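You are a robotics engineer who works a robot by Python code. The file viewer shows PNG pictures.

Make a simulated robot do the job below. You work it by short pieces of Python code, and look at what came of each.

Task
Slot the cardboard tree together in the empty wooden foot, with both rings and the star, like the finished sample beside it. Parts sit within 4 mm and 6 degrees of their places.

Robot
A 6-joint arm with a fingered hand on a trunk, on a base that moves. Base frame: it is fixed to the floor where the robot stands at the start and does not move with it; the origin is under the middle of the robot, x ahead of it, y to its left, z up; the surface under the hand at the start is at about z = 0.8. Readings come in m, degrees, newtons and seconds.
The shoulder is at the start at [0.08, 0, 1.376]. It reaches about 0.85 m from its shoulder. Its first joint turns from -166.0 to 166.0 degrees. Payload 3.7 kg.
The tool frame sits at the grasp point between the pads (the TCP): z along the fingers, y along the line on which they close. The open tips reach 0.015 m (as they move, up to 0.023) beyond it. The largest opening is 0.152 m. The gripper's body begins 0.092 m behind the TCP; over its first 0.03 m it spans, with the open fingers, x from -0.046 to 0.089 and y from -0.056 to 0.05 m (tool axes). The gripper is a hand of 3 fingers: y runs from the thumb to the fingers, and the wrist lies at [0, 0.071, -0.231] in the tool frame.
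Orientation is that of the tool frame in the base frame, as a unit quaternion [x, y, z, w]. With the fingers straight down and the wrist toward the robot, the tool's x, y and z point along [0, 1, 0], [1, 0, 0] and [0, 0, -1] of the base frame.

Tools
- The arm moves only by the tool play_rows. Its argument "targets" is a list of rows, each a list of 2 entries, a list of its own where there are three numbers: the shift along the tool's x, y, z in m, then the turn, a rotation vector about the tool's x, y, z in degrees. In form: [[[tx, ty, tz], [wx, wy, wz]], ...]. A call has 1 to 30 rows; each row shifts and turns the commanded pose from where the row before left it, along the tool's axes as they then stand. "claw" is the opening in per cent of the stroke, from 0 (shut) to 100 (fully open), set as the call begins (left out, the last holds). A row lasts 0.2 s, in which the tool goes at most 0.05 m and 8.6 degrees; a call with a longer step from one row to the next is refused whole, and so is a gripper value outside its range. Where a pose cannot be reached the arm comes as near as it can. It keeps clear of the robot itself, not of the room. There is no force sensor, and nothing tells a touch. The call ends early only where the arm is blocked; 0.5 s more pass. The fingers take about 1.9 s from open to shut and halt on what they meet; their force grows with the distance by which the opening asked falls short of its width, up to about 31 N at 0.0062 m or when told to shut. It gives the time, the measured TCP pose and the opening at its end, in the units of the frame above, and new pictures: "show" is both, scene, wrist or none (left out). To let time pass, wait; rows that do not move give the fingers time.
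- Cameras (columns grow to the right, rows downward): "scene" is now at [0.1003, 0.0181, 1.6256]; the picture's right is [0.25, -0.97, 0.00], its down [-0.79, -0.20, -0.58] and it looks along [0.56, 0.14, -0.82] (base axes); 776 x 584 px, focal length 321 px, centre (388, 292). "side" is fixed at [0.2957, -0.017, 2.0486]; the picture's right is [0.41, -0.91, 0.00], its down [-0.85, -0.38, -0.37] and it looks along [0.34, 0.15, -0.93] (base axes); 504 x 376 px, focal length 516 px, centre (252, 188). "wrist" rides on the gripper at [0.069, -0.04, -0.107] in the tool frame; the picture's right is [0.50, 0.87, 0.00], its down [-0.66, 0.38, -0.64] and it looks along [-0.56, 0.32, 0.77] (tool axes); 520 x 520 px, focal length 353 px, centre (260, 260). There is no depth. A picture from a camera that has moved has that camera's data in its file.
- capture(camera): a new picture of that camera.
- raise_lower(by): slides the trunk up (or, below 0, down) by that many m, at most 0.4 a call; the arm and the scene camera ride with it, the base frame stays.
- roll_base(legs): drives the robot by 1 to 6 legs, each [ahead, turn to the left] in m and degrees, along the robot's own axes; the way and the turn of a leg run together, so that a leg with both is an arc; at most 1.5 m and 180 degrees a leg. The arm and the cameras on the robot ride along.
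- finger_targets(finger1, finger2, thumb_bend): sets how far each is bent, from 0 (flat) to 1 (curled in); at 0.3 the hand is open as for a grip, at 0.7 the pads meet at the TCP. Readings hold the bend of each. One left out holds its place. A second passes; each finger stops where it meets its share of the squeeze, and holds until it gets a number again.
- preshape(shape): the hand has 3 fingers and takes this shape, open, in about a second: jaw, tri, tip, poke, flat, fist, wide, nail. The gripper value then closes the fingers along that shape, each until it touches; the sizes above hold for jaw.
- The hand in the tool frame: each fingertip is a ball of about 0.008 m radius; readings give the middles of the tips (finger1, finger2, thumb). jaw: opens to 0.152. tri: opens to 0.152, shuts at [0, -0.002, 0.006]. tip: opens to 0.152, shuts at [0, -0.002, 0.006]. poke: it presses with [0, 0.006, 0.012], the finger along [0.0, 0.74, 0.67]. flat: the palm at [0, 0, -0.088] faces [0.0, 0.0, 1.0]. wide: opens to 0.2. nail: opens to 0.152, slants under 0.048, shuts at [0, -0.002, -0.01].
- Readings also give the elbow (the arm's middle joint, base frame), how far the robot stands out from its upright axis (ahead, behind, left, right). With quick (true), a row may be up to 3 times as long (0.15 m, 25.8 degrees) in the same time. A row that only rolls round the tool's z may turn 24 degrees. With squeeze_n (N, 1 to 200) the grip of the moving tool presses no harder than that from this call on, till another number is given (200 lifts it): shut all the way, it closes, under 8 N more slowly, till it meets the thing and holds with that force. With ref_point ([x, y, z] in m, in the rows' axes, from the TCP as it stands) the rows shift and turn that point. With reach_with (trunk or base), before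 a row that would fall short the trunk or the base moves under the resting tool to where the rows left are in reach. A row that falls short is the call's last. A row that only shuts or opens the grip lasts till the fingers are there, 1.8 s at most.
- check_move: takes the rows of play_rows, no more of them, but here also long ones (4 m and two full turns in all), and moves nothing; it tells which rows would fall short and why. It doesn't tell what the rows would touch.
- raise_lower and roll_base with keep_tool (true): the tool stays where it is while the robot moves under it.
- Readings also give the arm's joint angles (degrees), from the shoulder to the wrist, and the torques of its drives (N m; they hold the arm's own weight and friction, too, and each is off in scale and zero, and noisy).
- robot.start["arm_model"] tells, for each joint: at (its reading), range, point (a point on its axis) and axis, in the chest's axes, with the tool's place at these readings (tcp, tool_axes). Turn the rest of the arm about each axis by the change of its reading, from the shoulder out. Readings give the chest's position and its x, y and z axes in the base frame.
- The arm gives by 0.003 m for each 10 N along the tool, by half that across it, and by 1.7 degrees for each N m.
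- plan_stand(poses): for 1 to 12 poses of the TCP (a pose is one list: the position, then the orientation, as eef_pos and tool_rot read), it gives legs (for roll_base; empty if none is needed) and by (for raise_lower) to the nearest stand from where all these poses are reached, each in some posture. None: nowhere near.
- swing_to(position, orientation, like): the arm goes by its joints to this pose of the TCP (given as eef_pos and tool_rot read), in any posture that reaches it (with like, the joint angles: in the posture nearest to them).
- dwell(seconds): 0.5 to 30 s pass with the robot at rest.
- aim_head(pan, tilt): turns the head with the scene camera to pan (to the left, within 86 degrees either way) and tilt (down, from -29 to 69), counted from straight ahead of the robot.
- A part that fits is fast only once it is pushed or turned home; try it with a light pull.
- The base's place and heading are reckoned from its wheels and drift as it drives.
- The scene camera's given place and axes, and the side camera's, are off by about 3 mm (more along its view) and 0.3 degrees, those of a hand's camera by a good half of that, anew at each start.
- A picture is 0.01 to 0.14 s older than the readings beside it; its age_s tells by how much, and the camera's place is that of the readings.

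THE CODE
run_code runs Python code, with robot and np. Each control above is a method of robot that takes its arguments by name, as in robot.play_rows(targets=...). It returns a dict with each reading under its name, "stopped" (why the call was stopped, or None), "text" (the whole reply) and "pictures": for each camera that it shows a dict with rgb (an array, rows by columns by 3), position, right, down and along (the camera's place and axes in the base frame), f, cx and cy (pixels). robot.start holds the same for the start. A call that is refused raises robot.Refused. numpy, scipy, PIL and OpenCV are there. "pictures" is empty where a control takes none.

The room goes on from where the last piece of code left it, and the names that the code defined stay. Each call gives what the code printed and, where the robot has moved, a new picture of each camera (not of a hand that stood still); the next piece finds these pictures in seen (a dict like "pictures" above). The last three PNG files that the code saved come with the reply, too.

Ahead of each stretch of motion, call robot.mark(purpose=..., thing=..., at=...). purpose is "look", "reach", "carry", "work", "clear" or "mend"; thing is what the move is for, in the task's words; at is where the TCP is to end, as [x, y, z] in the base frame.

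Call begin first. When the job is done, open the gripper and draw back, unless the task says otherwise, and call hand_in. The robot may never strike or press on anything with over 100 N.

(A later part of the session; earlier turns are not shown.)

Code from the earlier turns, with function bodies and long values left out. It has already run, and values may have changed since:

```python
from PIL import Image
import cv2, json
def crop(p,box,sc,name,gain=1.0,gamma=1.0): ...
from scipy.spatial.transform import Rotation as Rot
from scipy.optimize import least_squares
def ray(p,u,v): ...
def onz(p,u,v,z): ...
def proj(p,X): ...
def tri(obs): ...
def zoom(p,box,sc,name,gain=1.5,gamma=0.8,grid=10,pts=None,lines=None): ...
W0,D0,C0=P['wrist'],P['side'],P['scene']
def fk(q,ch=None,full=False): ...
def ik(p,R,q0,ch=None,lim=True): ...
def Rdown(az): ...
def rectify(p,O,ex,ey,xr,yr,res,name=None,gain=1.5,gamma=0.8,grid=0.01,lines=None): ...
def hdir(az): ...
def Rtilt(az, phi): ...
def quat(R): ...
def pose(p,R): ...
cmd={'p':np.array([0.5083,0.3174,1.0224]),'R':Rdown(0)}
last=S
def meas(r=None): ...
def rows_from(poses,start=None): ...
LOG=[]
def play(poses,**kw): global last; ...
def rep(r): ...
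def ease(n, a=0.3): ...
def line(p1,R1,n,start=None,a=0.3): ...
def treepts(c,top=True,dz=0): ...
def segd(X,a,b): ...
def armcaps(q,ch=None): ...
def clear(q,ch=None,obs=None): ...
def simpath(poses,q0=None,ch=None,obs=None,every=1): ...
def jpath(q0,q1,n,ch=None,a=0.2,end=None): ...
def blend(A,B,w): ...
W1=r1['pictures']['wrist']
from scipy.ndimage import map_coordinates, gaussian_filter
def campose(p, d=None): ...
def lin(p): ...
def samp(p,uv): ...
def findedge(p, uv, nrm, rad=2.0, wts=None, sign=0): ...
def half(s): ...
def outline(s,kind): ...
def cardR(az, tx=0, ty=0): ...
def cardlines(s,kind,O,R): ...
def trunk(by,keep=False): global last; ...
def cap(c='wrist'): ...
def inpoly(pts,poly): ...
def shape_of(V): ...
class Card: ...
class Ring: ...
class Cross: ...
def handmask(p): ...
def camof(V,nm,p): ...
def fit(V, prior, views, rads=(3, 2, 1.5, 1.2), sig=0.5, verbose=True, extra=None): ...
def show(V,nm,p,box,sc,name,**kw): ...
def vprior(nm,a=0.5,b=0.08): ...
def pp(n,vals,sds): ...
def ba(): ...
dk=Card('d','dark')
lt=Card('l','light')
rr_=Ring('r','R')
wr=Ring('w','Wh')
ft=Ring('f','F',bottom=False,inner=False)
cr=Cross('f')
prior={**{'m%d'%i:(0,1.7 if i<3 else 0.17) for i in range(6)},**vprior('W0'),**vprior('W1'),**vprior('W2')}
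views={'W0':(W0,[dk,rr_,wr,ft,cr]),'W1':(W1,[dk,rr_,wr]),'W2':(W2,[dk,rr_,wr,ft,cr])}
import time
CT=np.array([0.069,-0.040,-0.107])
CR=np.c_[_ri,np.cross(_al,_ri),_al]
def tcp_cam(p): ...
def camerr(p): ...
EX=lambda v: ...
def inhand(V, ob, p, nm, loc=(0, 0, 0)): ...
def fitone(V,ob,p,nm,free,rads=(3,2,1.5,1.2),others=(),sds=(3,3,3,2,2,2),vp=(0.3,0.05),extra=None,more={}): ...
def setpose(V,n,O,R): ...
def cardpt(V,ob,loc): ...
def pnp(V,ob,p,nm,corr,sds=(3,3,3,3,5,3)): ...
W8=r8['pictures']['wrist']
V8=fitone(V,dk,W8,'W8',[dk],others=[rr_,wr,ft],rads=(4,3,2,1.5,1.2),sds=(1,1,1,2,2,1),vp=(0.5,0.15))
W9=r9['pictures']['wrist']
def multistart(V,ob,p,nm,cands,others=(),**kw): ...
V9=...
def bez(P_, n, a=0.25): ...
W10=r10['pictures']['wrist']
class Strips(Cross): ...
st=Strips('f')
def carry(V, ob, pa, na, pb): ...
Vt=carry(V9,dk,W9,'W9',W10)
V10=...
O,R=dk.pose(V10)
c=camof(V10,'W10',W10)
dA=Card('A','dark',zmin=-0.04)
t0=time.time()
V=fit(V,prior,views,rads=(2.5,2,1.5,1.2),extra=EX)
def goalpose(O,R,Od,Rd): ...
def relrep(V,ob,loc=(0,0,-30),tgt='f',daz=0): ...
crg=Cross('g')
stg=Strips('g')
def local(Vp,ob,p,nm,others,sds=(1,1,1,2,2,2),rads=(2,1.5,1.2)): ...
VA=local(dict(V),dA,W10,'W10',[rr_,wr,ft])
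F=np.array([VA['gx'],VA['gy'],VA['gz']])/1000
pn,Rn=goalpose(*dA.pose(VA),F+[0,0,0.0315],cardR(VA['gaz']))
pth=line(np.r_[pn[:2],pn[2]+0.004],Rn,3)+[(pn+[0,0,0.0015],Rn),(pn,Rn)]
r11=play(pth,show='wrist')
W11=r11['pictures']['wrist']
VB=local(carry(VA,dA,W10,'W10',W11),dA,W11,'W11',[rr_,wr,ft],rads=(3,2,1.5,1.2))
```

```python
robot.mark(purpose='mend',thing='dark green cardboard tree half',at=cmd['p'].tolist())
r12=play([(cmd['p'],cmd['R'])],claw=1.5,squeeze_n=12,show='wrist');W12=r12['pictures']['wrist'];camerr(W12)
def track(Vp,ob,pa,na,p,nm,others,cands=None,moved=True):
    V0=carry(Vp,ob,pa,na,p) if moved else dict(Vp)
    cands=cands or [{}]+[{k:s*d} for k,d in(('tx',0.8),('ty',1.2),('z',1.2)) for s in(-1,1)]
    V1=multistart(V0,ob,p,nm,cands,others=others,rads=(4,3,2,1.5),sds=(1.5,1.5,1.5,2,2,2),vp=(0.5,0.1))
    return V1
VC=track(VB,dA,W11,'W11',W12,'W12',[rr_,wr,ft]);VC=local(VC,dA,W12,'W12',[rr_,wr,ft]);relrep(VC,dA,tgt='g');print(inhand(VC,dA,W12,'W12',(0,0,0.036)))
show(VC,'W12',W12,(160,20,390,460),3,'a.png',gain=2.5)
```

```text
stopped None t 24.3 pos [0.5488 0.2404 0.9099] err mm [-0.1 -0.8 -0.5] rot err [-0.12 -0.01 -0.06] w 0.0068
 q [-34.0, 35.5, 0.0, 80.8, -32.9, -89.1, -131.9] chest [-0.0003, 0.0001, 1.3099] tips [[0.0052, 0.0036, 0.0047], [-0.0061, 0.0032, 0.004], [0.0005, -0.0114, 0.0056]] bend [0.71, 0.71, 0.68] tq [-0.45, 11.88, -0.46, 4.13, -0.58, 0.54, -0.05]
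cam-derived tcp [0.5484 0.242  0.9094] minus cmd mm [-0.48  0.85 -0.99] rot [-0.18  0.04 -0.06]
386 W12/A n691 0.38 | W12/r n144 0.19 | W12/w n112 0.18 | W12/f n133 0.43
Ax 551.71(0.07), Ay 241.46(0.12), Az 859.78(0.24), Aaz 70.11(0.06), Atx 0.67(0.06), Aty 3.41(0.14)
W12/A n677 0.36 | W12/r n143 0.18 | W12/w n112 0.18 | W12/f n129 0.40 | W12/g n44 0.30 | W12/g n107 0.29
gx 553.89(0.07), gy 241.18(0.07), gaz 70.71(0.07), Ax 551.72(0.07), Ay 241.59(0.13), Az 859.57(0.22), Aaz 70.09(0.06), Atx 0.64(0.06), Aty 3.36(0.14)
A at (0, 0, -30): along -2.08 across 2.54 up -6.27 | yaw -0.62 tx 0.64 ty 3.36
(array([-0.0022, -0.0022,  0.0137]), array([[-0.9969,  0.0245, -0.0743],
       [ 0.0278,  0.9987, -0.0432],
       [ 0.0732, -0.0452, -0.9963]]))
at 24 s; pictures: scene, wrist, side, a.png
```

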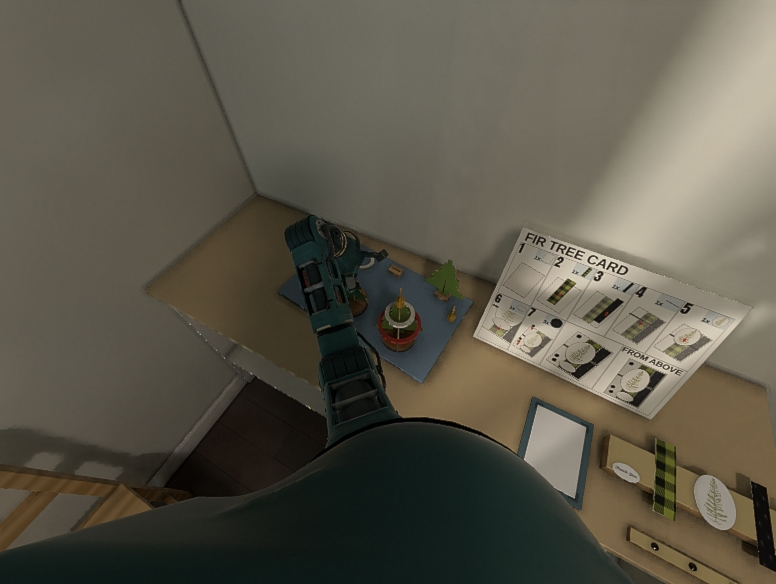

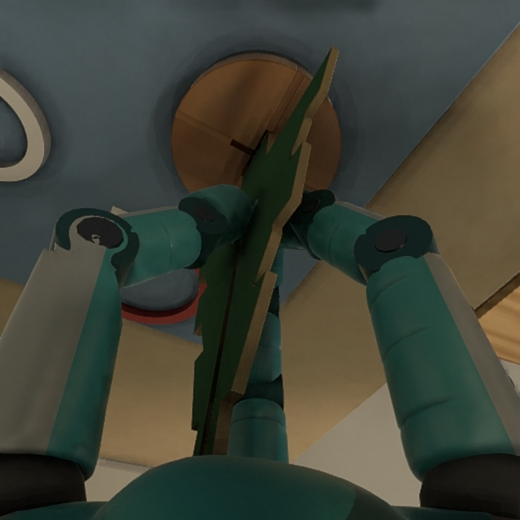

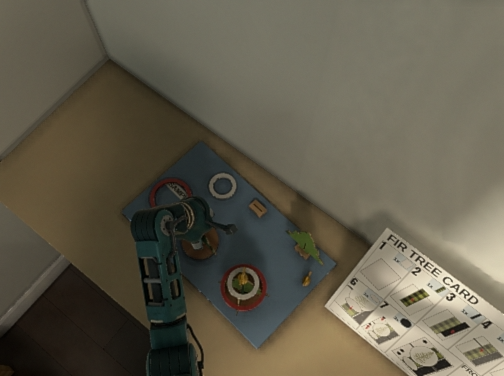

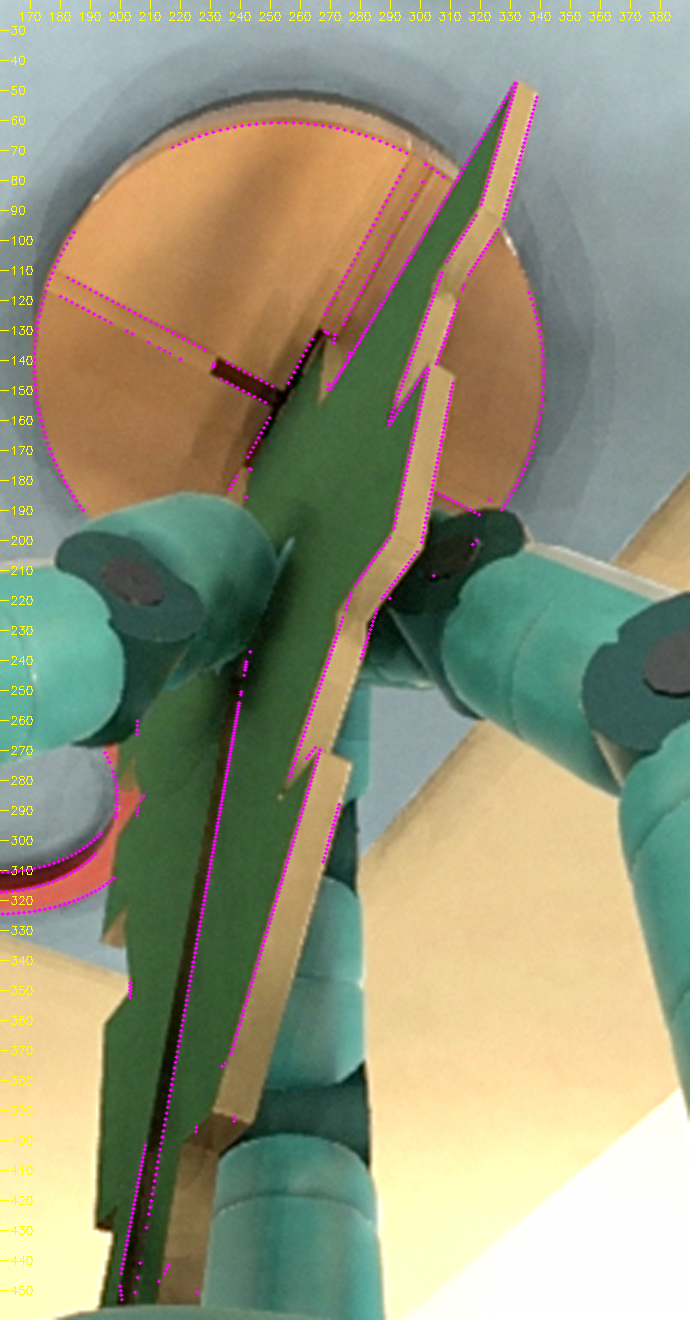

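```python
from scipy.ndimage import distance_transform_edt as edt
def greenmask(p,kind):
    im=cv2.GaussianBlur(p['rgb'].astype(np.float32),(0,0),0.8)+0.5;r,g,b=im[...,0],im[...,1],im[...,2]
    if kind=='dark': m=(g>1.22*r)&(b<0.80*g)
    else: m=(g>1.05*r)&(g<1.45*r)&(b<0.62*g)
    m=cv2.morphologyEx(m.astype(np.uint8),cv2.MORPH_OPEN,np.ones((2,2),np.uint8));return m>0
def coarse(V,ob,p,nm,sds=(2,2,2,3,3,3),maskfn=None,others=()):
    m=greenmask(p,ob.kind) if maskfn is None else maskfn(p)
    sdf=(edt(~m)-edt(m)).astype(np.float32);sdf=gaussian_filter(sdf-0.5*np.sign(sdf),1)
    ks=[ob.n+k for k in['x','y','z','az','tx','ty']];x0=np.array([V[k] for k in ks]);cam=camof(V,nm,p);x=x0.copy()
    for c in (8,4,2):
        VV=dict(V);VV.update(zip(ks,x));O,R=ob.pose(VV);fs=np.sign(((cam['position']-O)@R)[1])
        key=ob.keys(VV,cam);ok=key[2]==fs;X=ob.pts(VV,key);uv=proj(cam,X);ui=np.clip(uv.astype(int),0,519)
        ok&=(handmask(p)[ui[:,1],ui[:,0]]==0)&(np.abs(X@R[:,0]-O@R[:,0])>0.003)&(uv.min(1)>3)&(uv.max(1)<516)
        for o2 in others: ok&=~o2.hides(VV,X,cam['position'])
        key=tuple(a[ok] for a in key)
        def f(x):
            VV=dict(V);VV.update(zip(ks,x));uv=proj(cam,ob.pts(VV,key))-0.5
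            r=map_coordinates(sdf,[uv[:,1],uv[:,0]],order=1,mode='nearest');return np.r_[np.sign(r)*c*np.sqrt(np.log1p((r/c)**2))/3,(x-x0)/sds]
        x=least_squares(f,x,diff_step=None,x_scale=1.0,jac=lambda x:np.array([(f(x+e)-f(x-e))/0.1 for e in np.eye(6)*0.05]).T,max_nfev=30).x
    VV=dict(V);VV.update(zip(ks,x));print('coarse',x.round(2));return VV
VC=coarse(carry(VB,dA,W11,'W11',W12),dA,W12,'W12')
VC=local(VC,dA,W12,'W12',[rr_,wr,ft],rads=(2.5,2,1.5,1.2));relrep(VC,dA,tgt='g');print(inhand(VC,dA,W12,'W12',(0,0,0.036)))
show(VC,'W12',W12,(160,20,390,460),3,'a.png',gain=2.5)
Image.fromarray(np.hstack([greenmask(W12,'dark')*255,handmask(W12)*255]).astype(np.uint8)).save('b.png')
show(VC,'W12',W12,(200,95,310,205),10,'c.png',gain=2.5)
```

```text
coarse [551.45 243.06 866.75  70.13   1.6    1.25]
W12/A n1027 0.17 | W12/r n136 0.18 | W12/w n112 0.18 | W12/f n130 0.38 | W12/g n41 0.29 | W12/g n105 0.29
gx 553.85(0.07), gy 241.19(0.07), gaz 70.71(0.07), Ax 553.19(0.06), Ay 240.86(0.09), Az 867.82(0.15), Aaz 69.51(0.03), Atx 1.36(0.05), Aty 0.84(0.08)
A at (0, 0, -30): along -0.94 across 1.24 up 1.94 | yaw -1.20 tx 1.36 ty 0.84
(array([-0.0006, -0.0047,  0.0054]), array([[-0.9994,  0.0144, -0.0304],
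       [ 0.0161,  0.9982, -0.0574],
       [ 0.0295, -0.0578, -0.9979]]))
at 24 s; pictures: a.png, b.png, c.png
```

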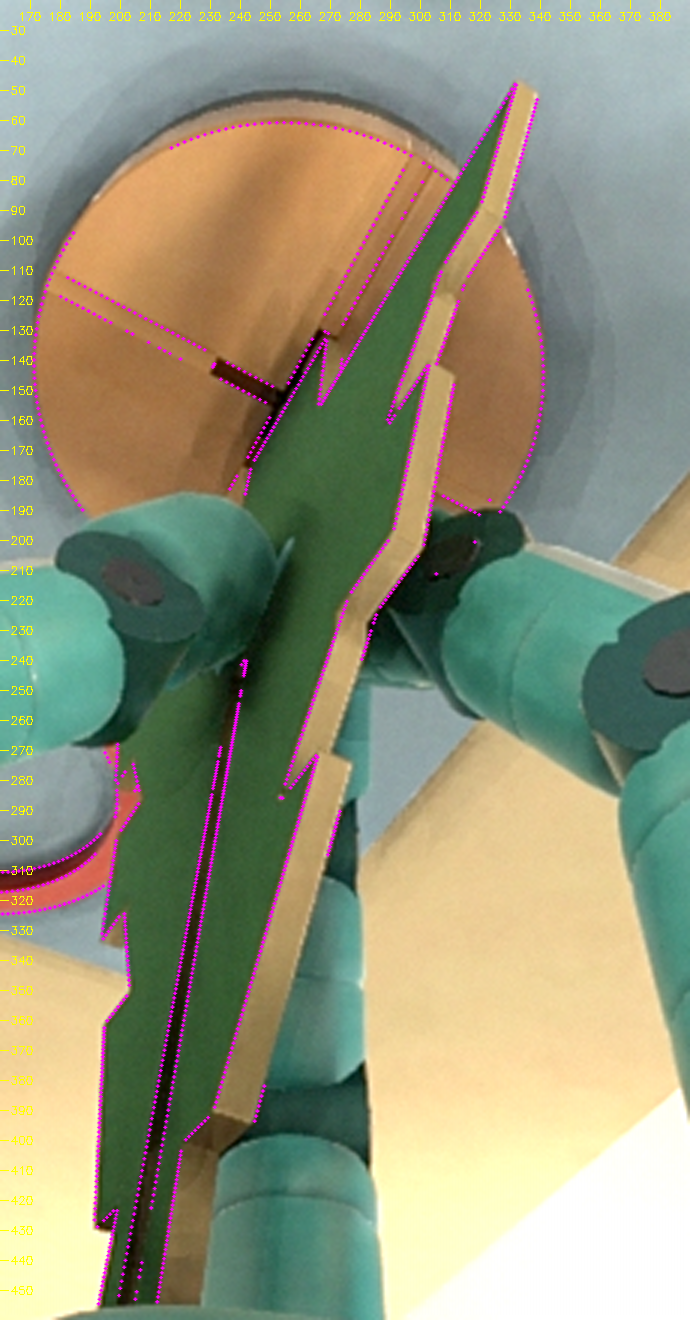

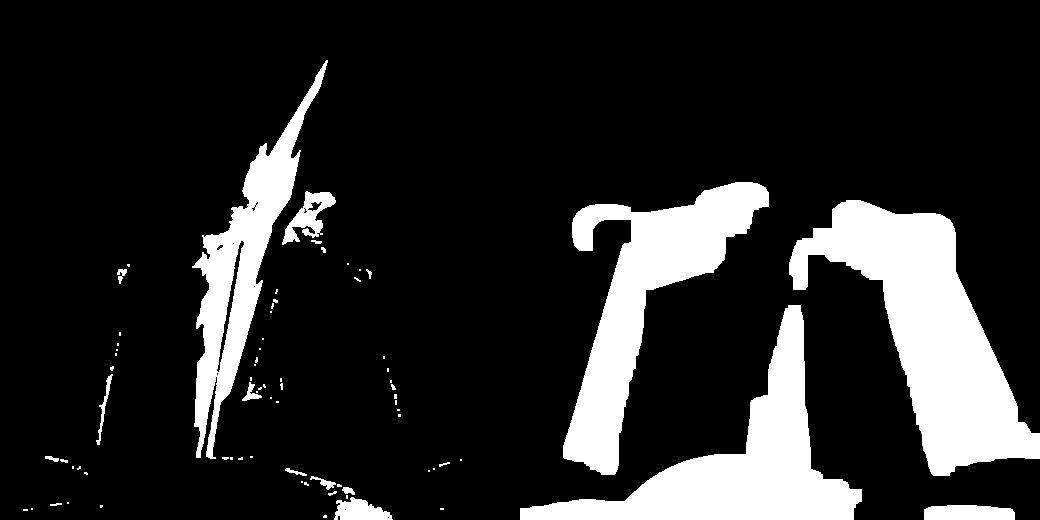

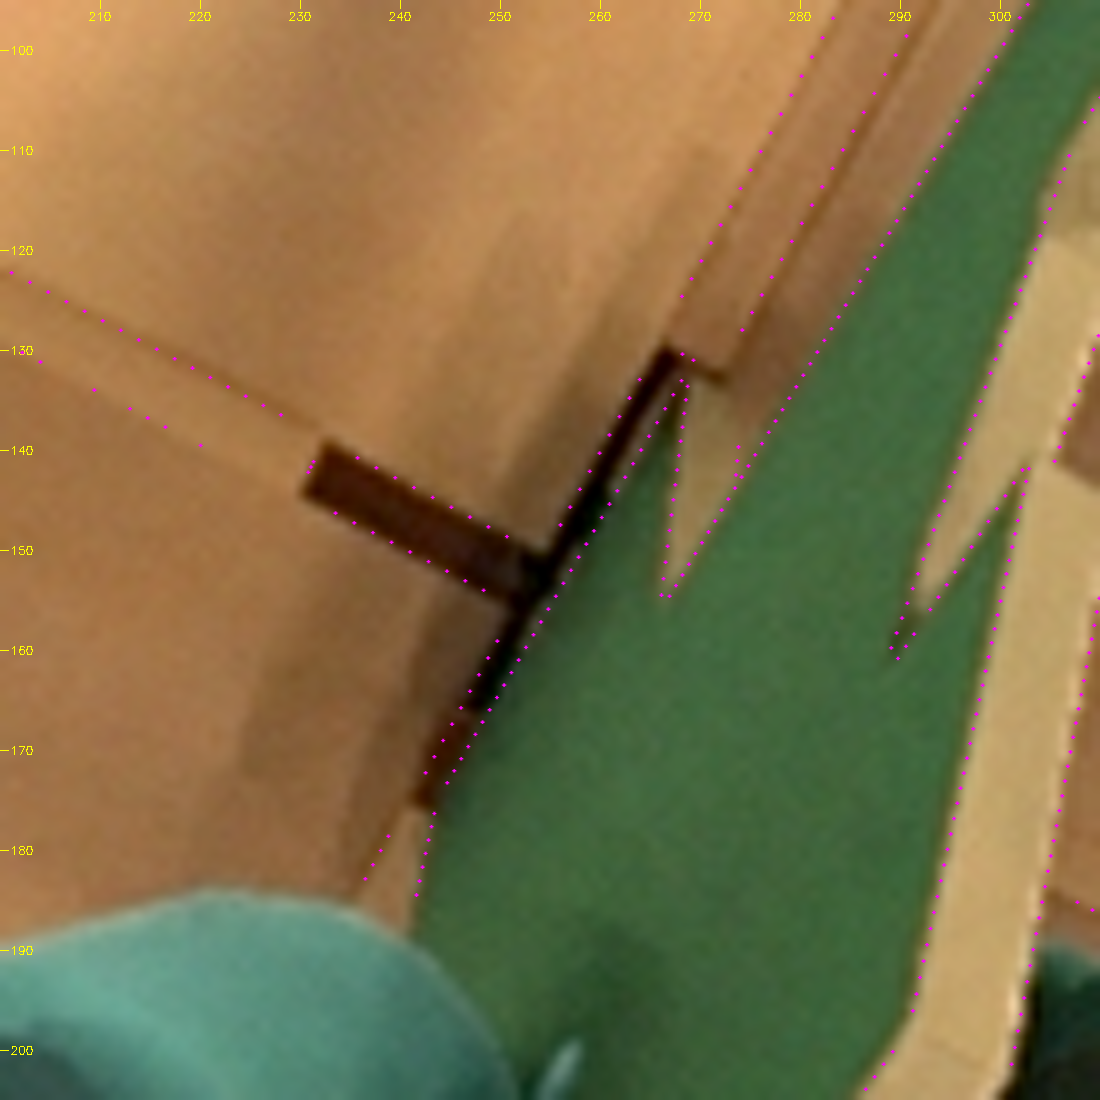

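```python
robot.mark(purpose='carry',thing='dark green cardboard tree half',at=[0.55,0.241,0.89])
F=np.array([VC['gx'],VC['gy'],VC['gz']])/1000
pn,Rn=goalpose(*dA.pose(VC),F+[0,0,0.0317],cardR(VC['gaz']));print(pn-cmd['p'])
r13=play(line(pn,Rn,3),show='wrist');W13=r13['pictures']['wrist'];camerr(W13)
def meascard(Vp,ob,pa,na,p,nm,others=None,carryit=True):
    others=[rr_,wr,ft] if others is None else others
    Vn=carry(Vp,ob,pa,na,p) if carryit else dict(Vp)
    Vn=coarse(Vn,ob,p,nm);Vn=local(Vn,ob,p,nm,others,rads=(3,2,1.5,1.2));relrep(Vn,ob,tgt='g')
    a,b=inhand(Vn,ob,p,nm,(0,0,0.036));print('in hand',a,np.degrees(Rot.from_matrix(b@np.diag([-1,1,-1])).as_rotvec()).round(2));return Vn
VD=meascard(VC,dA,W12,'W12',W13,'W13')
show(VD,'W13',W13,(200,95,310,205),10,'a.png',gain=2.5)
```

```text
[-0.0005 -0.     -0.0004]
stopped None t 25.4 pos [0.5486 0.2416 0.9104] err mm [0.2 0.4 0.3] rot err [-0.06 -0.25 -0.1 ] w 0.0062
 q [-34.2, 34.0, 0.0, 83.2, -33.0, -87.8, -132.5] chest [-0.0003, 0.0001, 1.3099] tips [[0.0052, 0.0036, 0.0047], [-0.0061, 0.0032, 0.004], [0.0005, -0.0114, 0.0056]] bend [0.71, 0.71, 0.68] tq [0.13, 11.81, -0.33, 4.43, -0.67, 0.65, 0.01]
cam-derived tcp [0.5498 0.2427 0.9087] minus cmd mm [ 1.34  1.53 -1.35] rot [-0.06 -0.1  -0.04]
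coarse [554.14 244.65 865.9   71.33   0.22  -0.18]
W13/A n1002 0.17 | W13/r n137 0.16 | W13/w n124 0.16 | W13/f n131 0.37 | W13/g n24 0.17 | W13/g n104 0.35
gx 553.95(0.07), gy 241.17(0.06), gaz 70.74(0.07), Ax 554.25(0.06), Ay 241.71(0.09), Az 867.65(0.14), Aaz 70.92(0.03), Atx 0.06(0.05), Aty -0.48(0.08)
A at (0, 0, -30): along 0.86 across -0.07 up 1.76 | yaw 0.18 tx 0.06 ty -0.48
in hand [-0.0007 -0.0046  0.0056] [-3.41  1.4  -1.  ]
at 25 s; pictures: scene, wrist, side, a.png
```

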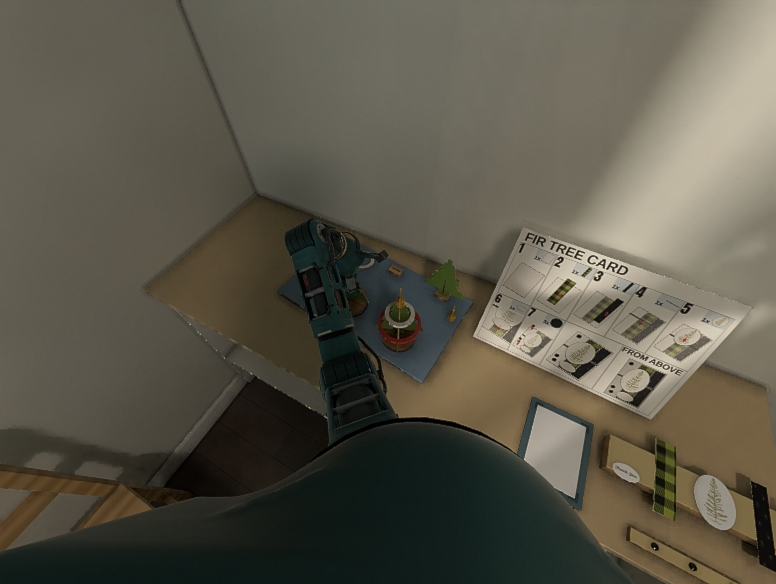

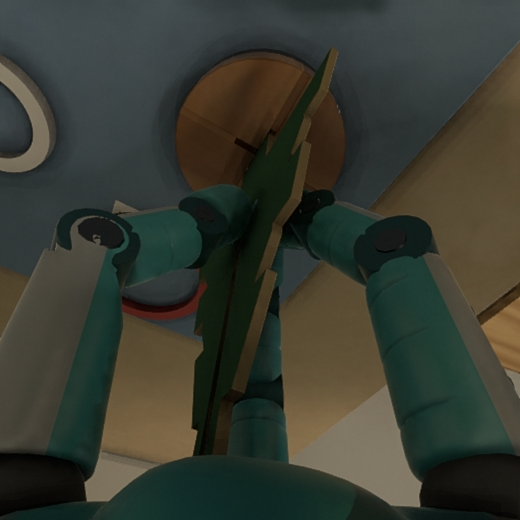

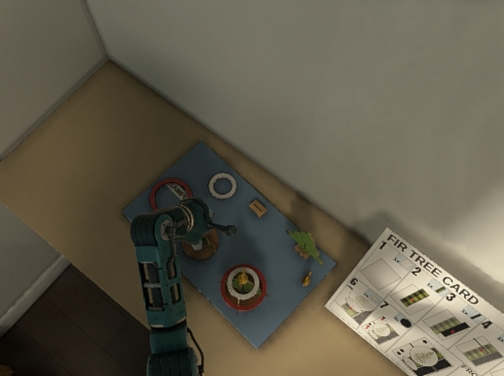

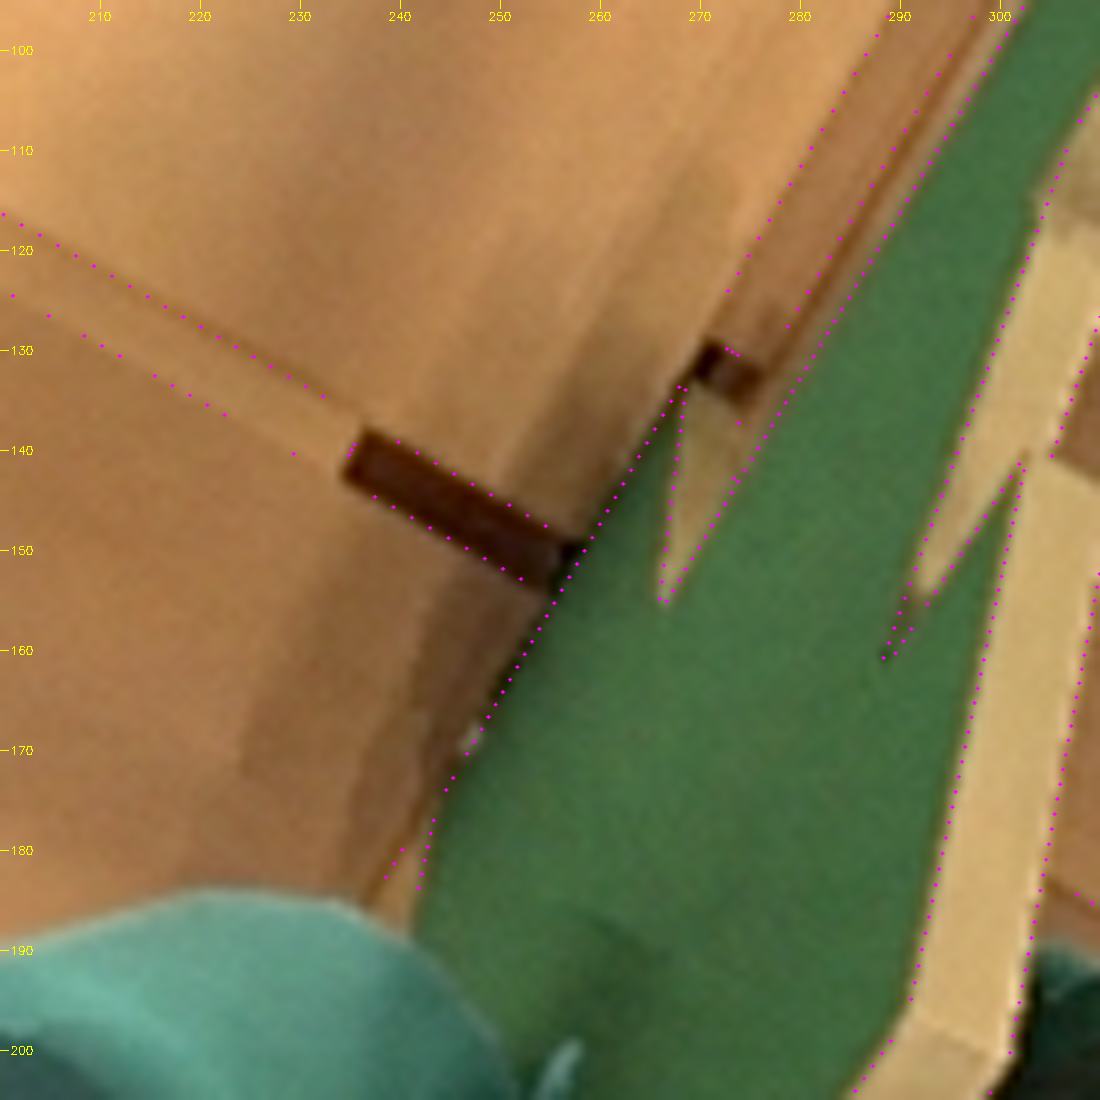

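```python
Rf=cardR(70.7);d=Rf@np.array([-0.0007,0.00008,0])
p0_=cmd['p'].copy()
pth=[(p0_+d,cmd['R']),(p0_+d+[0,0,-0.0007],cmd['R']),(p0_+d+[0,0,-0.002],cmd['R']),(p0_+d+[0,0,-0.0038],cmd['R']),(p0_+d+[0,0,-0.0058],cmd['R'])]
r14=play(pth,show='wrist');W14=r14['pictures']['wrist'];camerr(W14)
dA.zmin=-0.024
VE=meascard(VD,dA,W13,'W13',W14,'W14')
show(VE,'W14',W14,(200,95,310,205),10,'a.png',gain=2.5)
```

```text
stopped None t 26.9 pos [0.548  0.2401 0.9018] err mm [-0.1 -0.4 -2.5] rot err [-0.03 -0.09 -0.1 ] w 0.0058
 q [-34.0, 33.7, 0.0, 82.4, -32.9, -86.9, -132.0] chest [-0.0003, 0.0002, 1.3099] tips [[0.0062, 0.0037, 0.0039], [-0.006, 0.0042, 0.0045], [0.0005, -0.0114, 0.0056]] bend [0.71, 0.71, 0.68] tq [0.64, 10.97, -1.07, 4.1, -0.72, 0.8, -0.08]
cam-derived tcp [0.5507 0.2422 0.903 ] minus cmd mm [ 2.56  1.65 -1.26] rot [-0.07 -0.05 -0.05]
coarse [554.51 243.7  859.99  71.54   0.65   0.39]
W14/A n964 0.19 | W14/r n138 0.20 | W14/w n114 0.20 | W14/f n127 0.49 | W14/g n21 0.30 | W14/g n79 0.21
gx 554.06(0.08), gy 241.22(0.07), gaz 70.69(0.08), Ax 554.10(0.06), Ay 240.47(0.10), Az 861.32(0.16), Aaz 71.03(0.04), Atx 0.54(0.05), Aty 0.07(0.09)
A at (0, 0, -30): along -0.74 across -0.00 up -4.57 | yaw 0.34 tx 0.54 ty 0.07
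in hand [-0.0006 -0.0045  0.0057] [-3.77  1.89 -1.17]
at 27 s; pictures: scene, wrist, side, a.png
```

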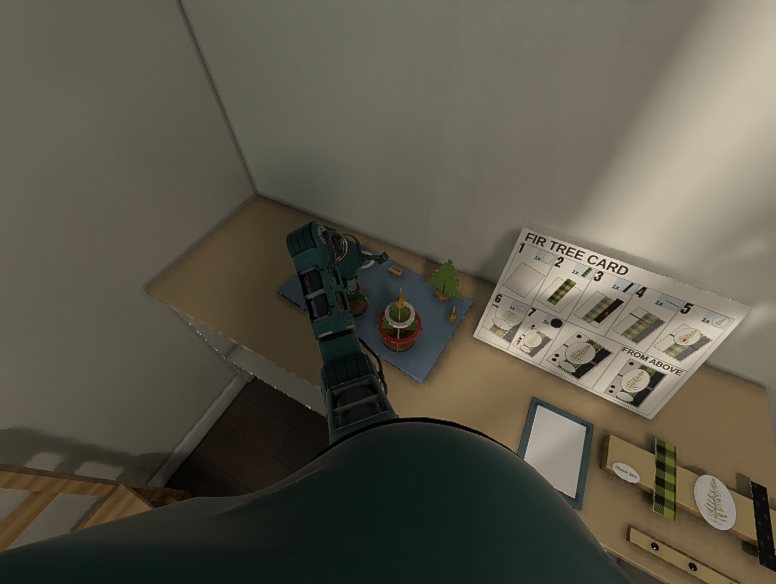

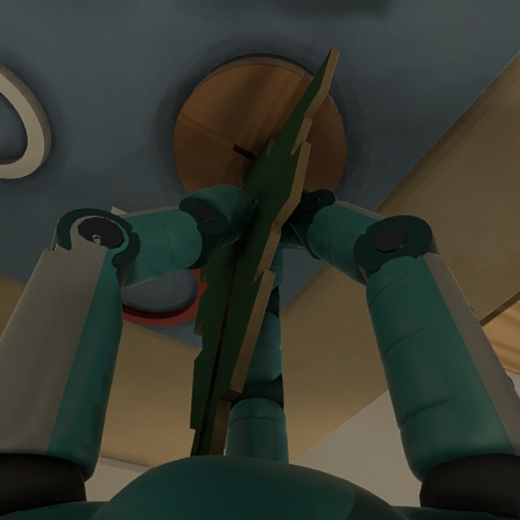

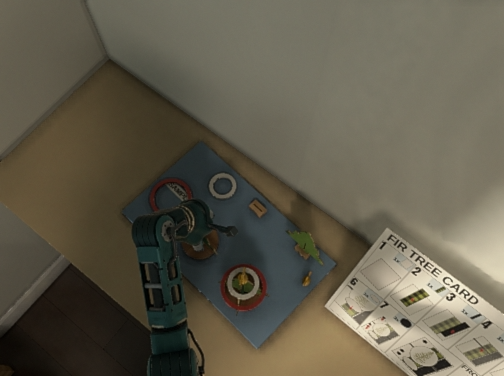

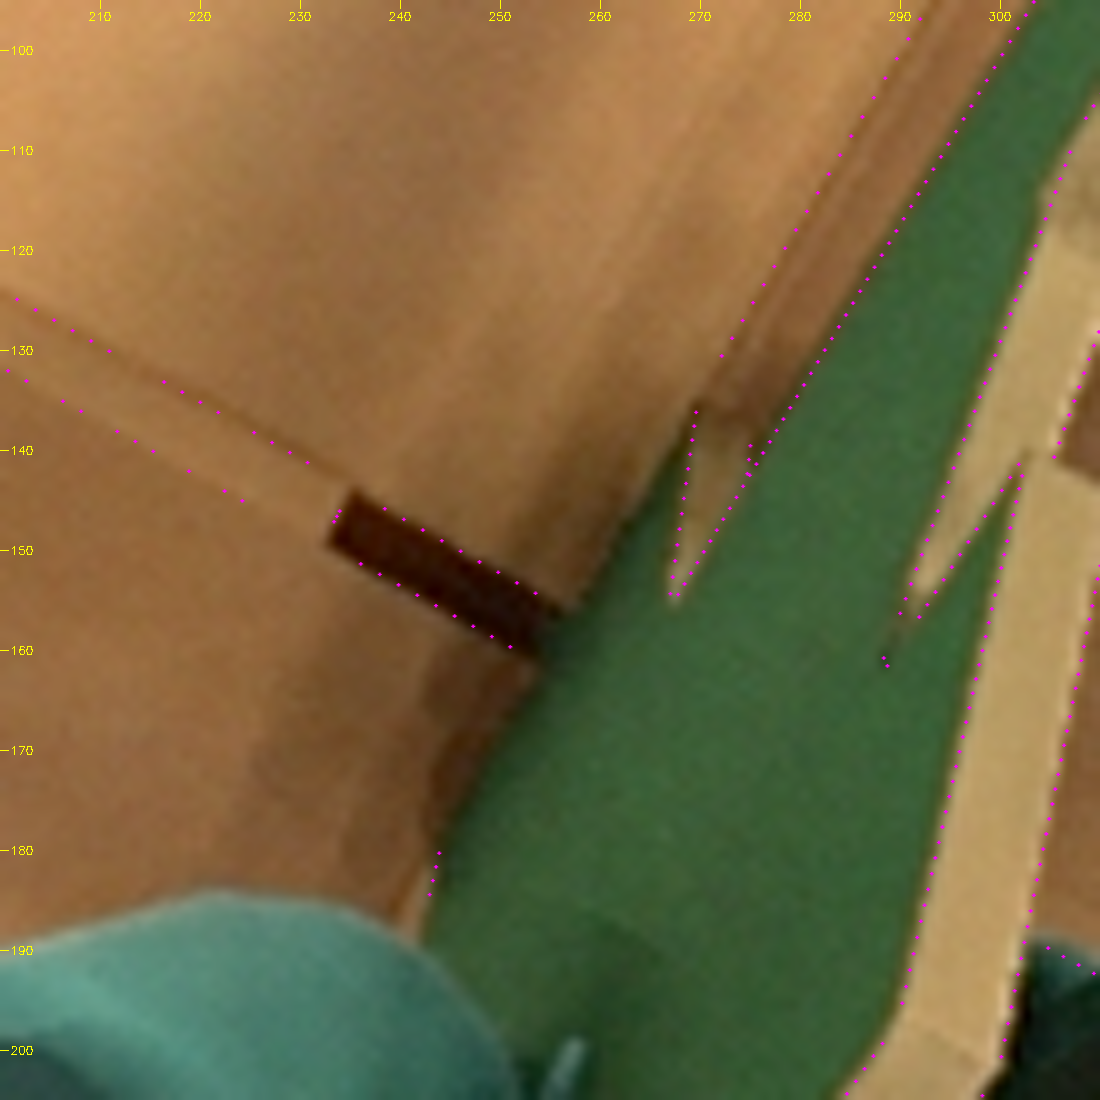

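```python
c0=camof(V,'W0',W0)
sd=Card('S','dark');sr=Ring('u','R');sw_=Ring('v','Wh');sf=Ring('k','F',bottom=False,inner=False)
VS=dict(V);VS.update(Sx=487,Sy=93,Sz=850,Saz=15,Stx=0,Sty=0)
VS=pnp(VS,sd,W0,'W0',[((62,1.5,0),(193.3,295)),((-62,1.5,0),(77.3,266)),((-41,1.5,42),(83,301)),((-23,1.5,84),(86.3,340.7)),((23,1.5,84),(137.5,350.8)),((-11,1.5,110),(89.7,368)),((11,1.5,110),(114.5,373.5))],sds=(20,20,20,20,0.3,0.3))
VS.update(ux=VS['Sx'],uy=VS['Sy'],uz=VS['Sz']+29.7,vx=VS['Sx'],vy=VS['Sy'],vz=VS['Sz']+73.7,kx=VS['Sx'],ky=VS['Sy'],kz=V['fz'])
def circ(c,r,n=60): a=np.linspace(0,2*np.pi,n);return np.array(c)+r*np.c_[np.cos(a),np.sin(a),0*a]
L=cardlines(shape_of(VS),'dark',*sd.pose(VS))[1:]+[circ(sr.pose(VS)[0],0.0526),circ(sr.pose(VS)[0],0.0433),circ(sw_.pose(VS)[0],0.0347),circ(sw_.pose(VS)[0],0.0253),circ(sf.pose(VS)[0],0.045)]
zoom(c0,(50,210,220,440),5.5,'a.png',gain=2.2,lines=L)
zoom(camof(V,'W1',W1),(420,0,520,150),7,'b.png',gain=2.2,lines=L)
```

```text
pnp [487.8279  88.8003 849.8132   9.8652   0.0759  -0.1037] [-0.4  0.3 -0.1  0.6 -0.2 -0.3 -0.5 -0.7  0.6 -0.  -0.7  0.3  1.3 -0.1]
at 27 s; pictures: a.png, b.png
```

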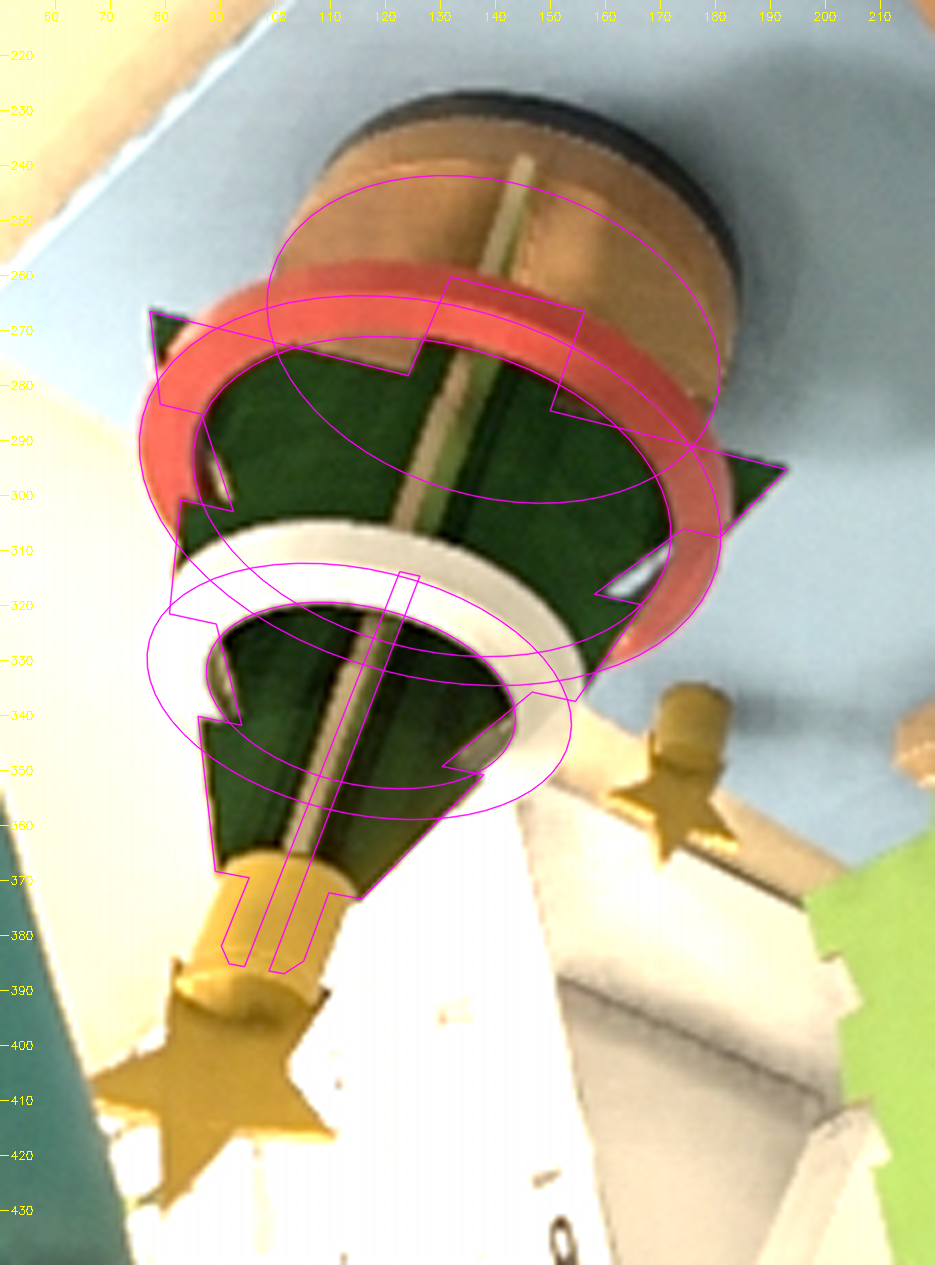

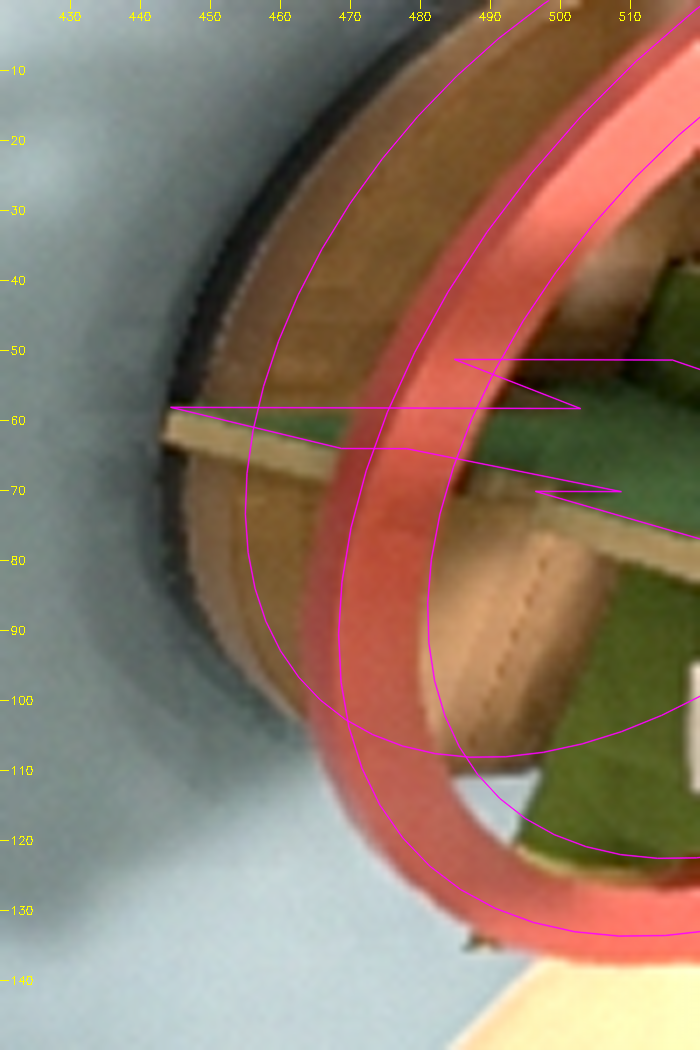

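```python
p0_=cmd['p'].copy();d=Rf@np.array([0.0004,0.0003,0])
robot.mark(purpose='work',thing='dark green cardboard tree half',at=(p0_+[0,0,-0.012]).tolist())
r15=play(line(p0_+d+[0,0,-0.016],cmd['R'],7),show='wrist');W15=r15['pictures']['wrist'];camerr(W15)
dA.zmin=-0.012
Vt=dict(VE);Vt['Az']=850.5
VF=meascard(Vt,dA,W14,'W14',W15,'W15',carryit=False)
show(VF,'W15',W15,(160,20,390,460),3,'a.png',gain=2.5)
```

```text
stopped None t 28.8 pos [0.5498 0.2421 0.8936] err mm [1.8 1.1 5.3] rot err [-0.06 -0.25 -0.1 ] w 0.0075
 q [-34.2, 33.2, 0.0, 80.8, -33.2, -84.9, -130.6] chest [-0.0019, -0.0016, 1.3098] tips [[0.0051, 0.0029, 0.0042], [-0.006, 0.0042, 0.0045], [0.0001, -0.0102, 0.0047]] bend [0.71, 0.71, 0.68] tq [0.23, 8.28, -0.81, 3.03, -0.01, 0.39, -0.05]
cam-derived tcp [0.5499 0.2423 0.8912] minus cmd mm [1.97 1.23 2.96] rot [-0.04 -0.3  -0.05]
coarse [553.78 243.69 849.7   71.94   0.4    0.35]
W15/A n955 0.17 | W15/r n148 0.14 | W15/w n96 0.21 | W15/f n135 0.28 | W15/g n22 0.32 | W15/g n77 0.20
gx 553.90(0.07), gy 241.66(0.07), gaz 70.68(0.08), Ax 554.04(0.05), Ay 242.10(0.09), Az 851.71(0.14), Aaz 71.11(0.04), Atx 0.09(0.05), Aty 0.10(0.08)
A at (0, 0, -30): along 0.40 across 0.06 up -14.18 | yaw 0.43 tx 0.09 ty 0.10
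in hand [-0.0007 -0.0045  0.0045] [-3.61  2.04 -1.42]
at 29 s; pictures: scene, wrist, side, a.png
```

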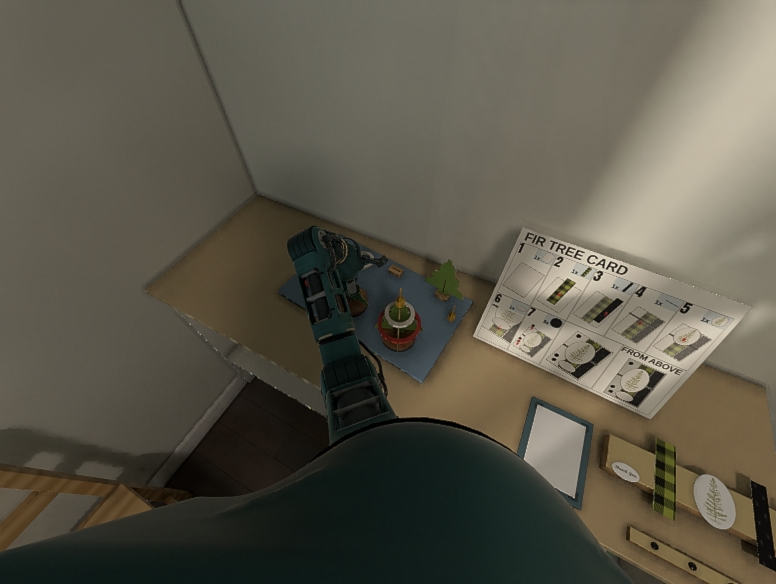

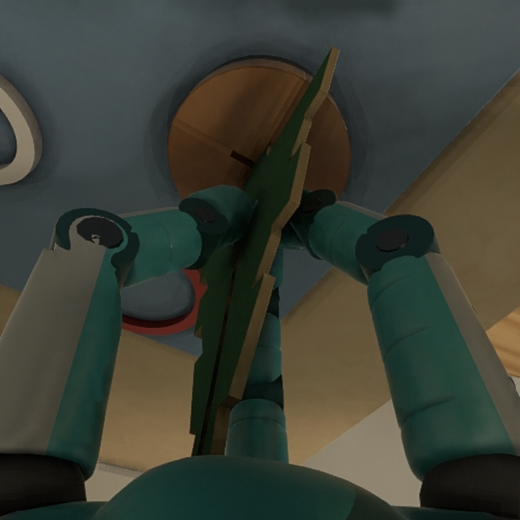

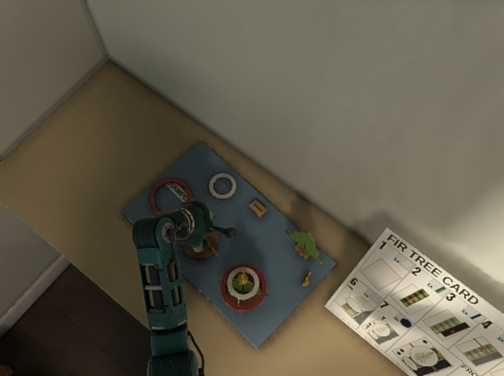

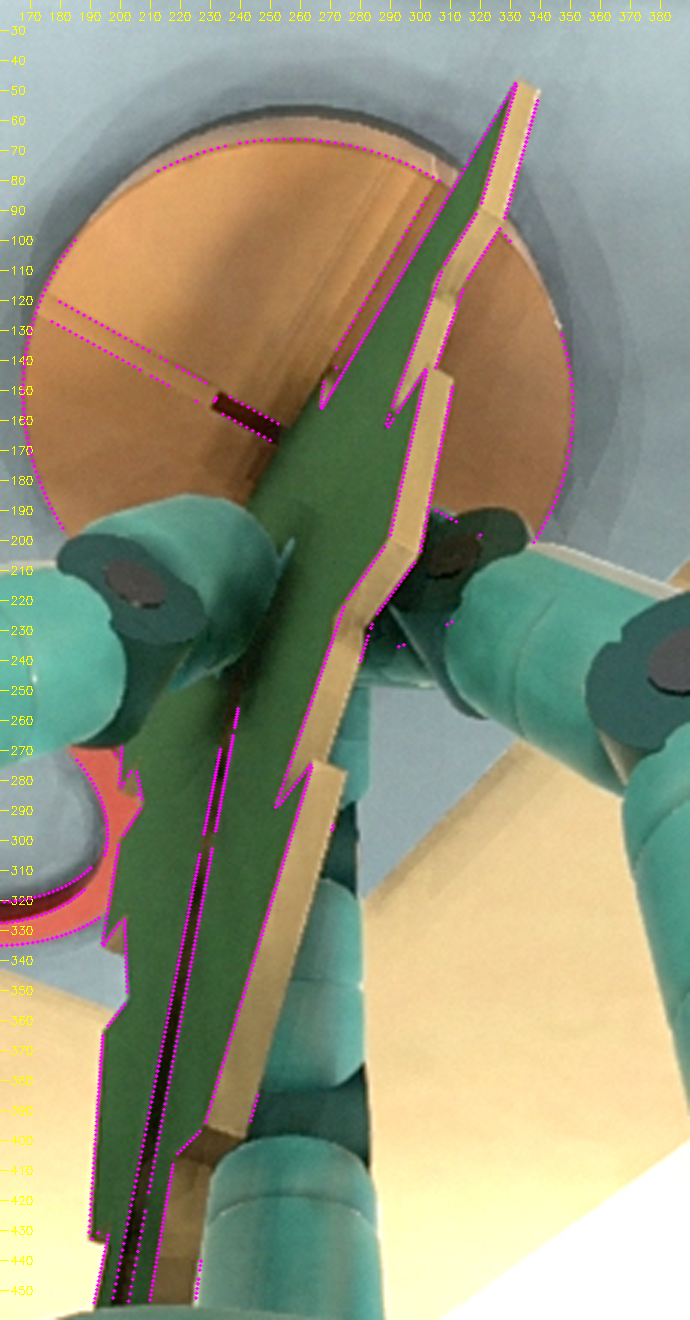

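```python
def ray_tool(u,v,x):
    g=np.array([V.get('m%d'%i,0) for i in range(6)]);Rm=CR@Rot.from_rotvec(np.radians(g[3:])).as_matrix();tm=CT+CR@g[:3]/1000
    d=Rm@np.array([(u-260)/353,(v-260)/353,1]);return tm+d*(x-tm[0])/d[0]
for nm,a,b in [('shut',(204,214),(98,231)),('r35',(139,185),(12,215))]: print(nm,ray_tool(*a,0.0095),ray_tool(*b,0.011))
robot.mark(purpose='clear',thing='dark green cardboard tree half',at=[0.548,0.241,1.0])
r16=play(line(cmd['p']+[0,0,0.0042],cmd['R'],2))
def fingers(**kw):
    global last
    r=robot.finger_targets(**kw);last=r;LOG.append(r);rep(r);return r
r17=fingers(finger1=0.6,finger2=0.6,thumb_bend=0.35)
W17=cap();camerr(W17)
VG=meascard(VF,dA,W15,'W15',W17,'W17',carryit=False)
show(VG,'W17',W17,(0,0,520,520),2.2,'a.png',gain=2.5)
```

```text
shut [ 0.0095 -0.0245 -0.0148] [ 0.011  -0.0476 -0.0419]
r35 [ 0.0095 -0.0448 -0.0154] [ 0.011  -0.0627 -0.0471]
stopped None t 29.7 pos [0.5498 0.2416 0.8939] err mm [1.8 0.6 1.4] rot err [ 0.04 -0.18 -0.1 ] w 0.0072
 q [-34.1, 33.1, 0.0, 81.1, -33.0, -85.2, -130.8] chest [-0.0006, -0.0007, 1.3105] tips [[0.0051, 0.0029, 0.0042], [-0.006, 0.0042, 0.0045], [0.0001, -0.0102, 0.0047]] bend [0.71, 0.71, 0.68] tq [0.64, 10.29, -1.11, 3.49, -0.62, 0.49, -0.11]
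stopped None t 31.0 pos [0.5485 0.2414 0.8919] err mm [ 0.5  0.4 -0.6] rot err [-0.09  0.   -0.1 ] w 0.0483
 q [-34.2, 33.1, 0.0, 80.9, -33.1, -85.1, -130.7] chest [-0.0002, -0.0006, 1.3106] tips [[0.0199, 0.0117, 0.0044], [-0.021, 0.0115, 0.006], [-0.0001, -0.0485, 0.0125]] bend [0.63, 0.62, 0.56] tq [0.12, 11.39, -0.78, 3.9, -0.62, 0.63, -0.06]
cam-derived tcp [0.5518 0.2431 0.8916] minus cmd mm [ 3.8   2.06 -0.87] rot [-0.07 -0.18 -0.02]
coarse [554.83 244.2  851.17  71.17  -1.64   0.22]
W17/A n1086 0.23 | W17/r n390 0.16 | W17/w n89 0.19 | W17/f n145 0.57 | W17/g n25 0.16 | W17/g n95 0.22
gx 553.87(0.06), gy 241.52(0.07), gaz 70.82(0.06), Ax 553.06(0.05), Ay 242.08(0.09), Az 851.86(0.13), Aaz 70.74(0.03), Atx -1.65(0.04), Aty 0.03(0.06)
A at (0, 0, -30): along 0.25 across 0.08 up -14.02 | yaw -0.08 tx -1.65 ty 0.03
in hand [-0.0006 -0.0024  0.0035] [-1.64  1.82 -1.  ]
at 31 s; pictures: scene, wrist, side, a.png
```

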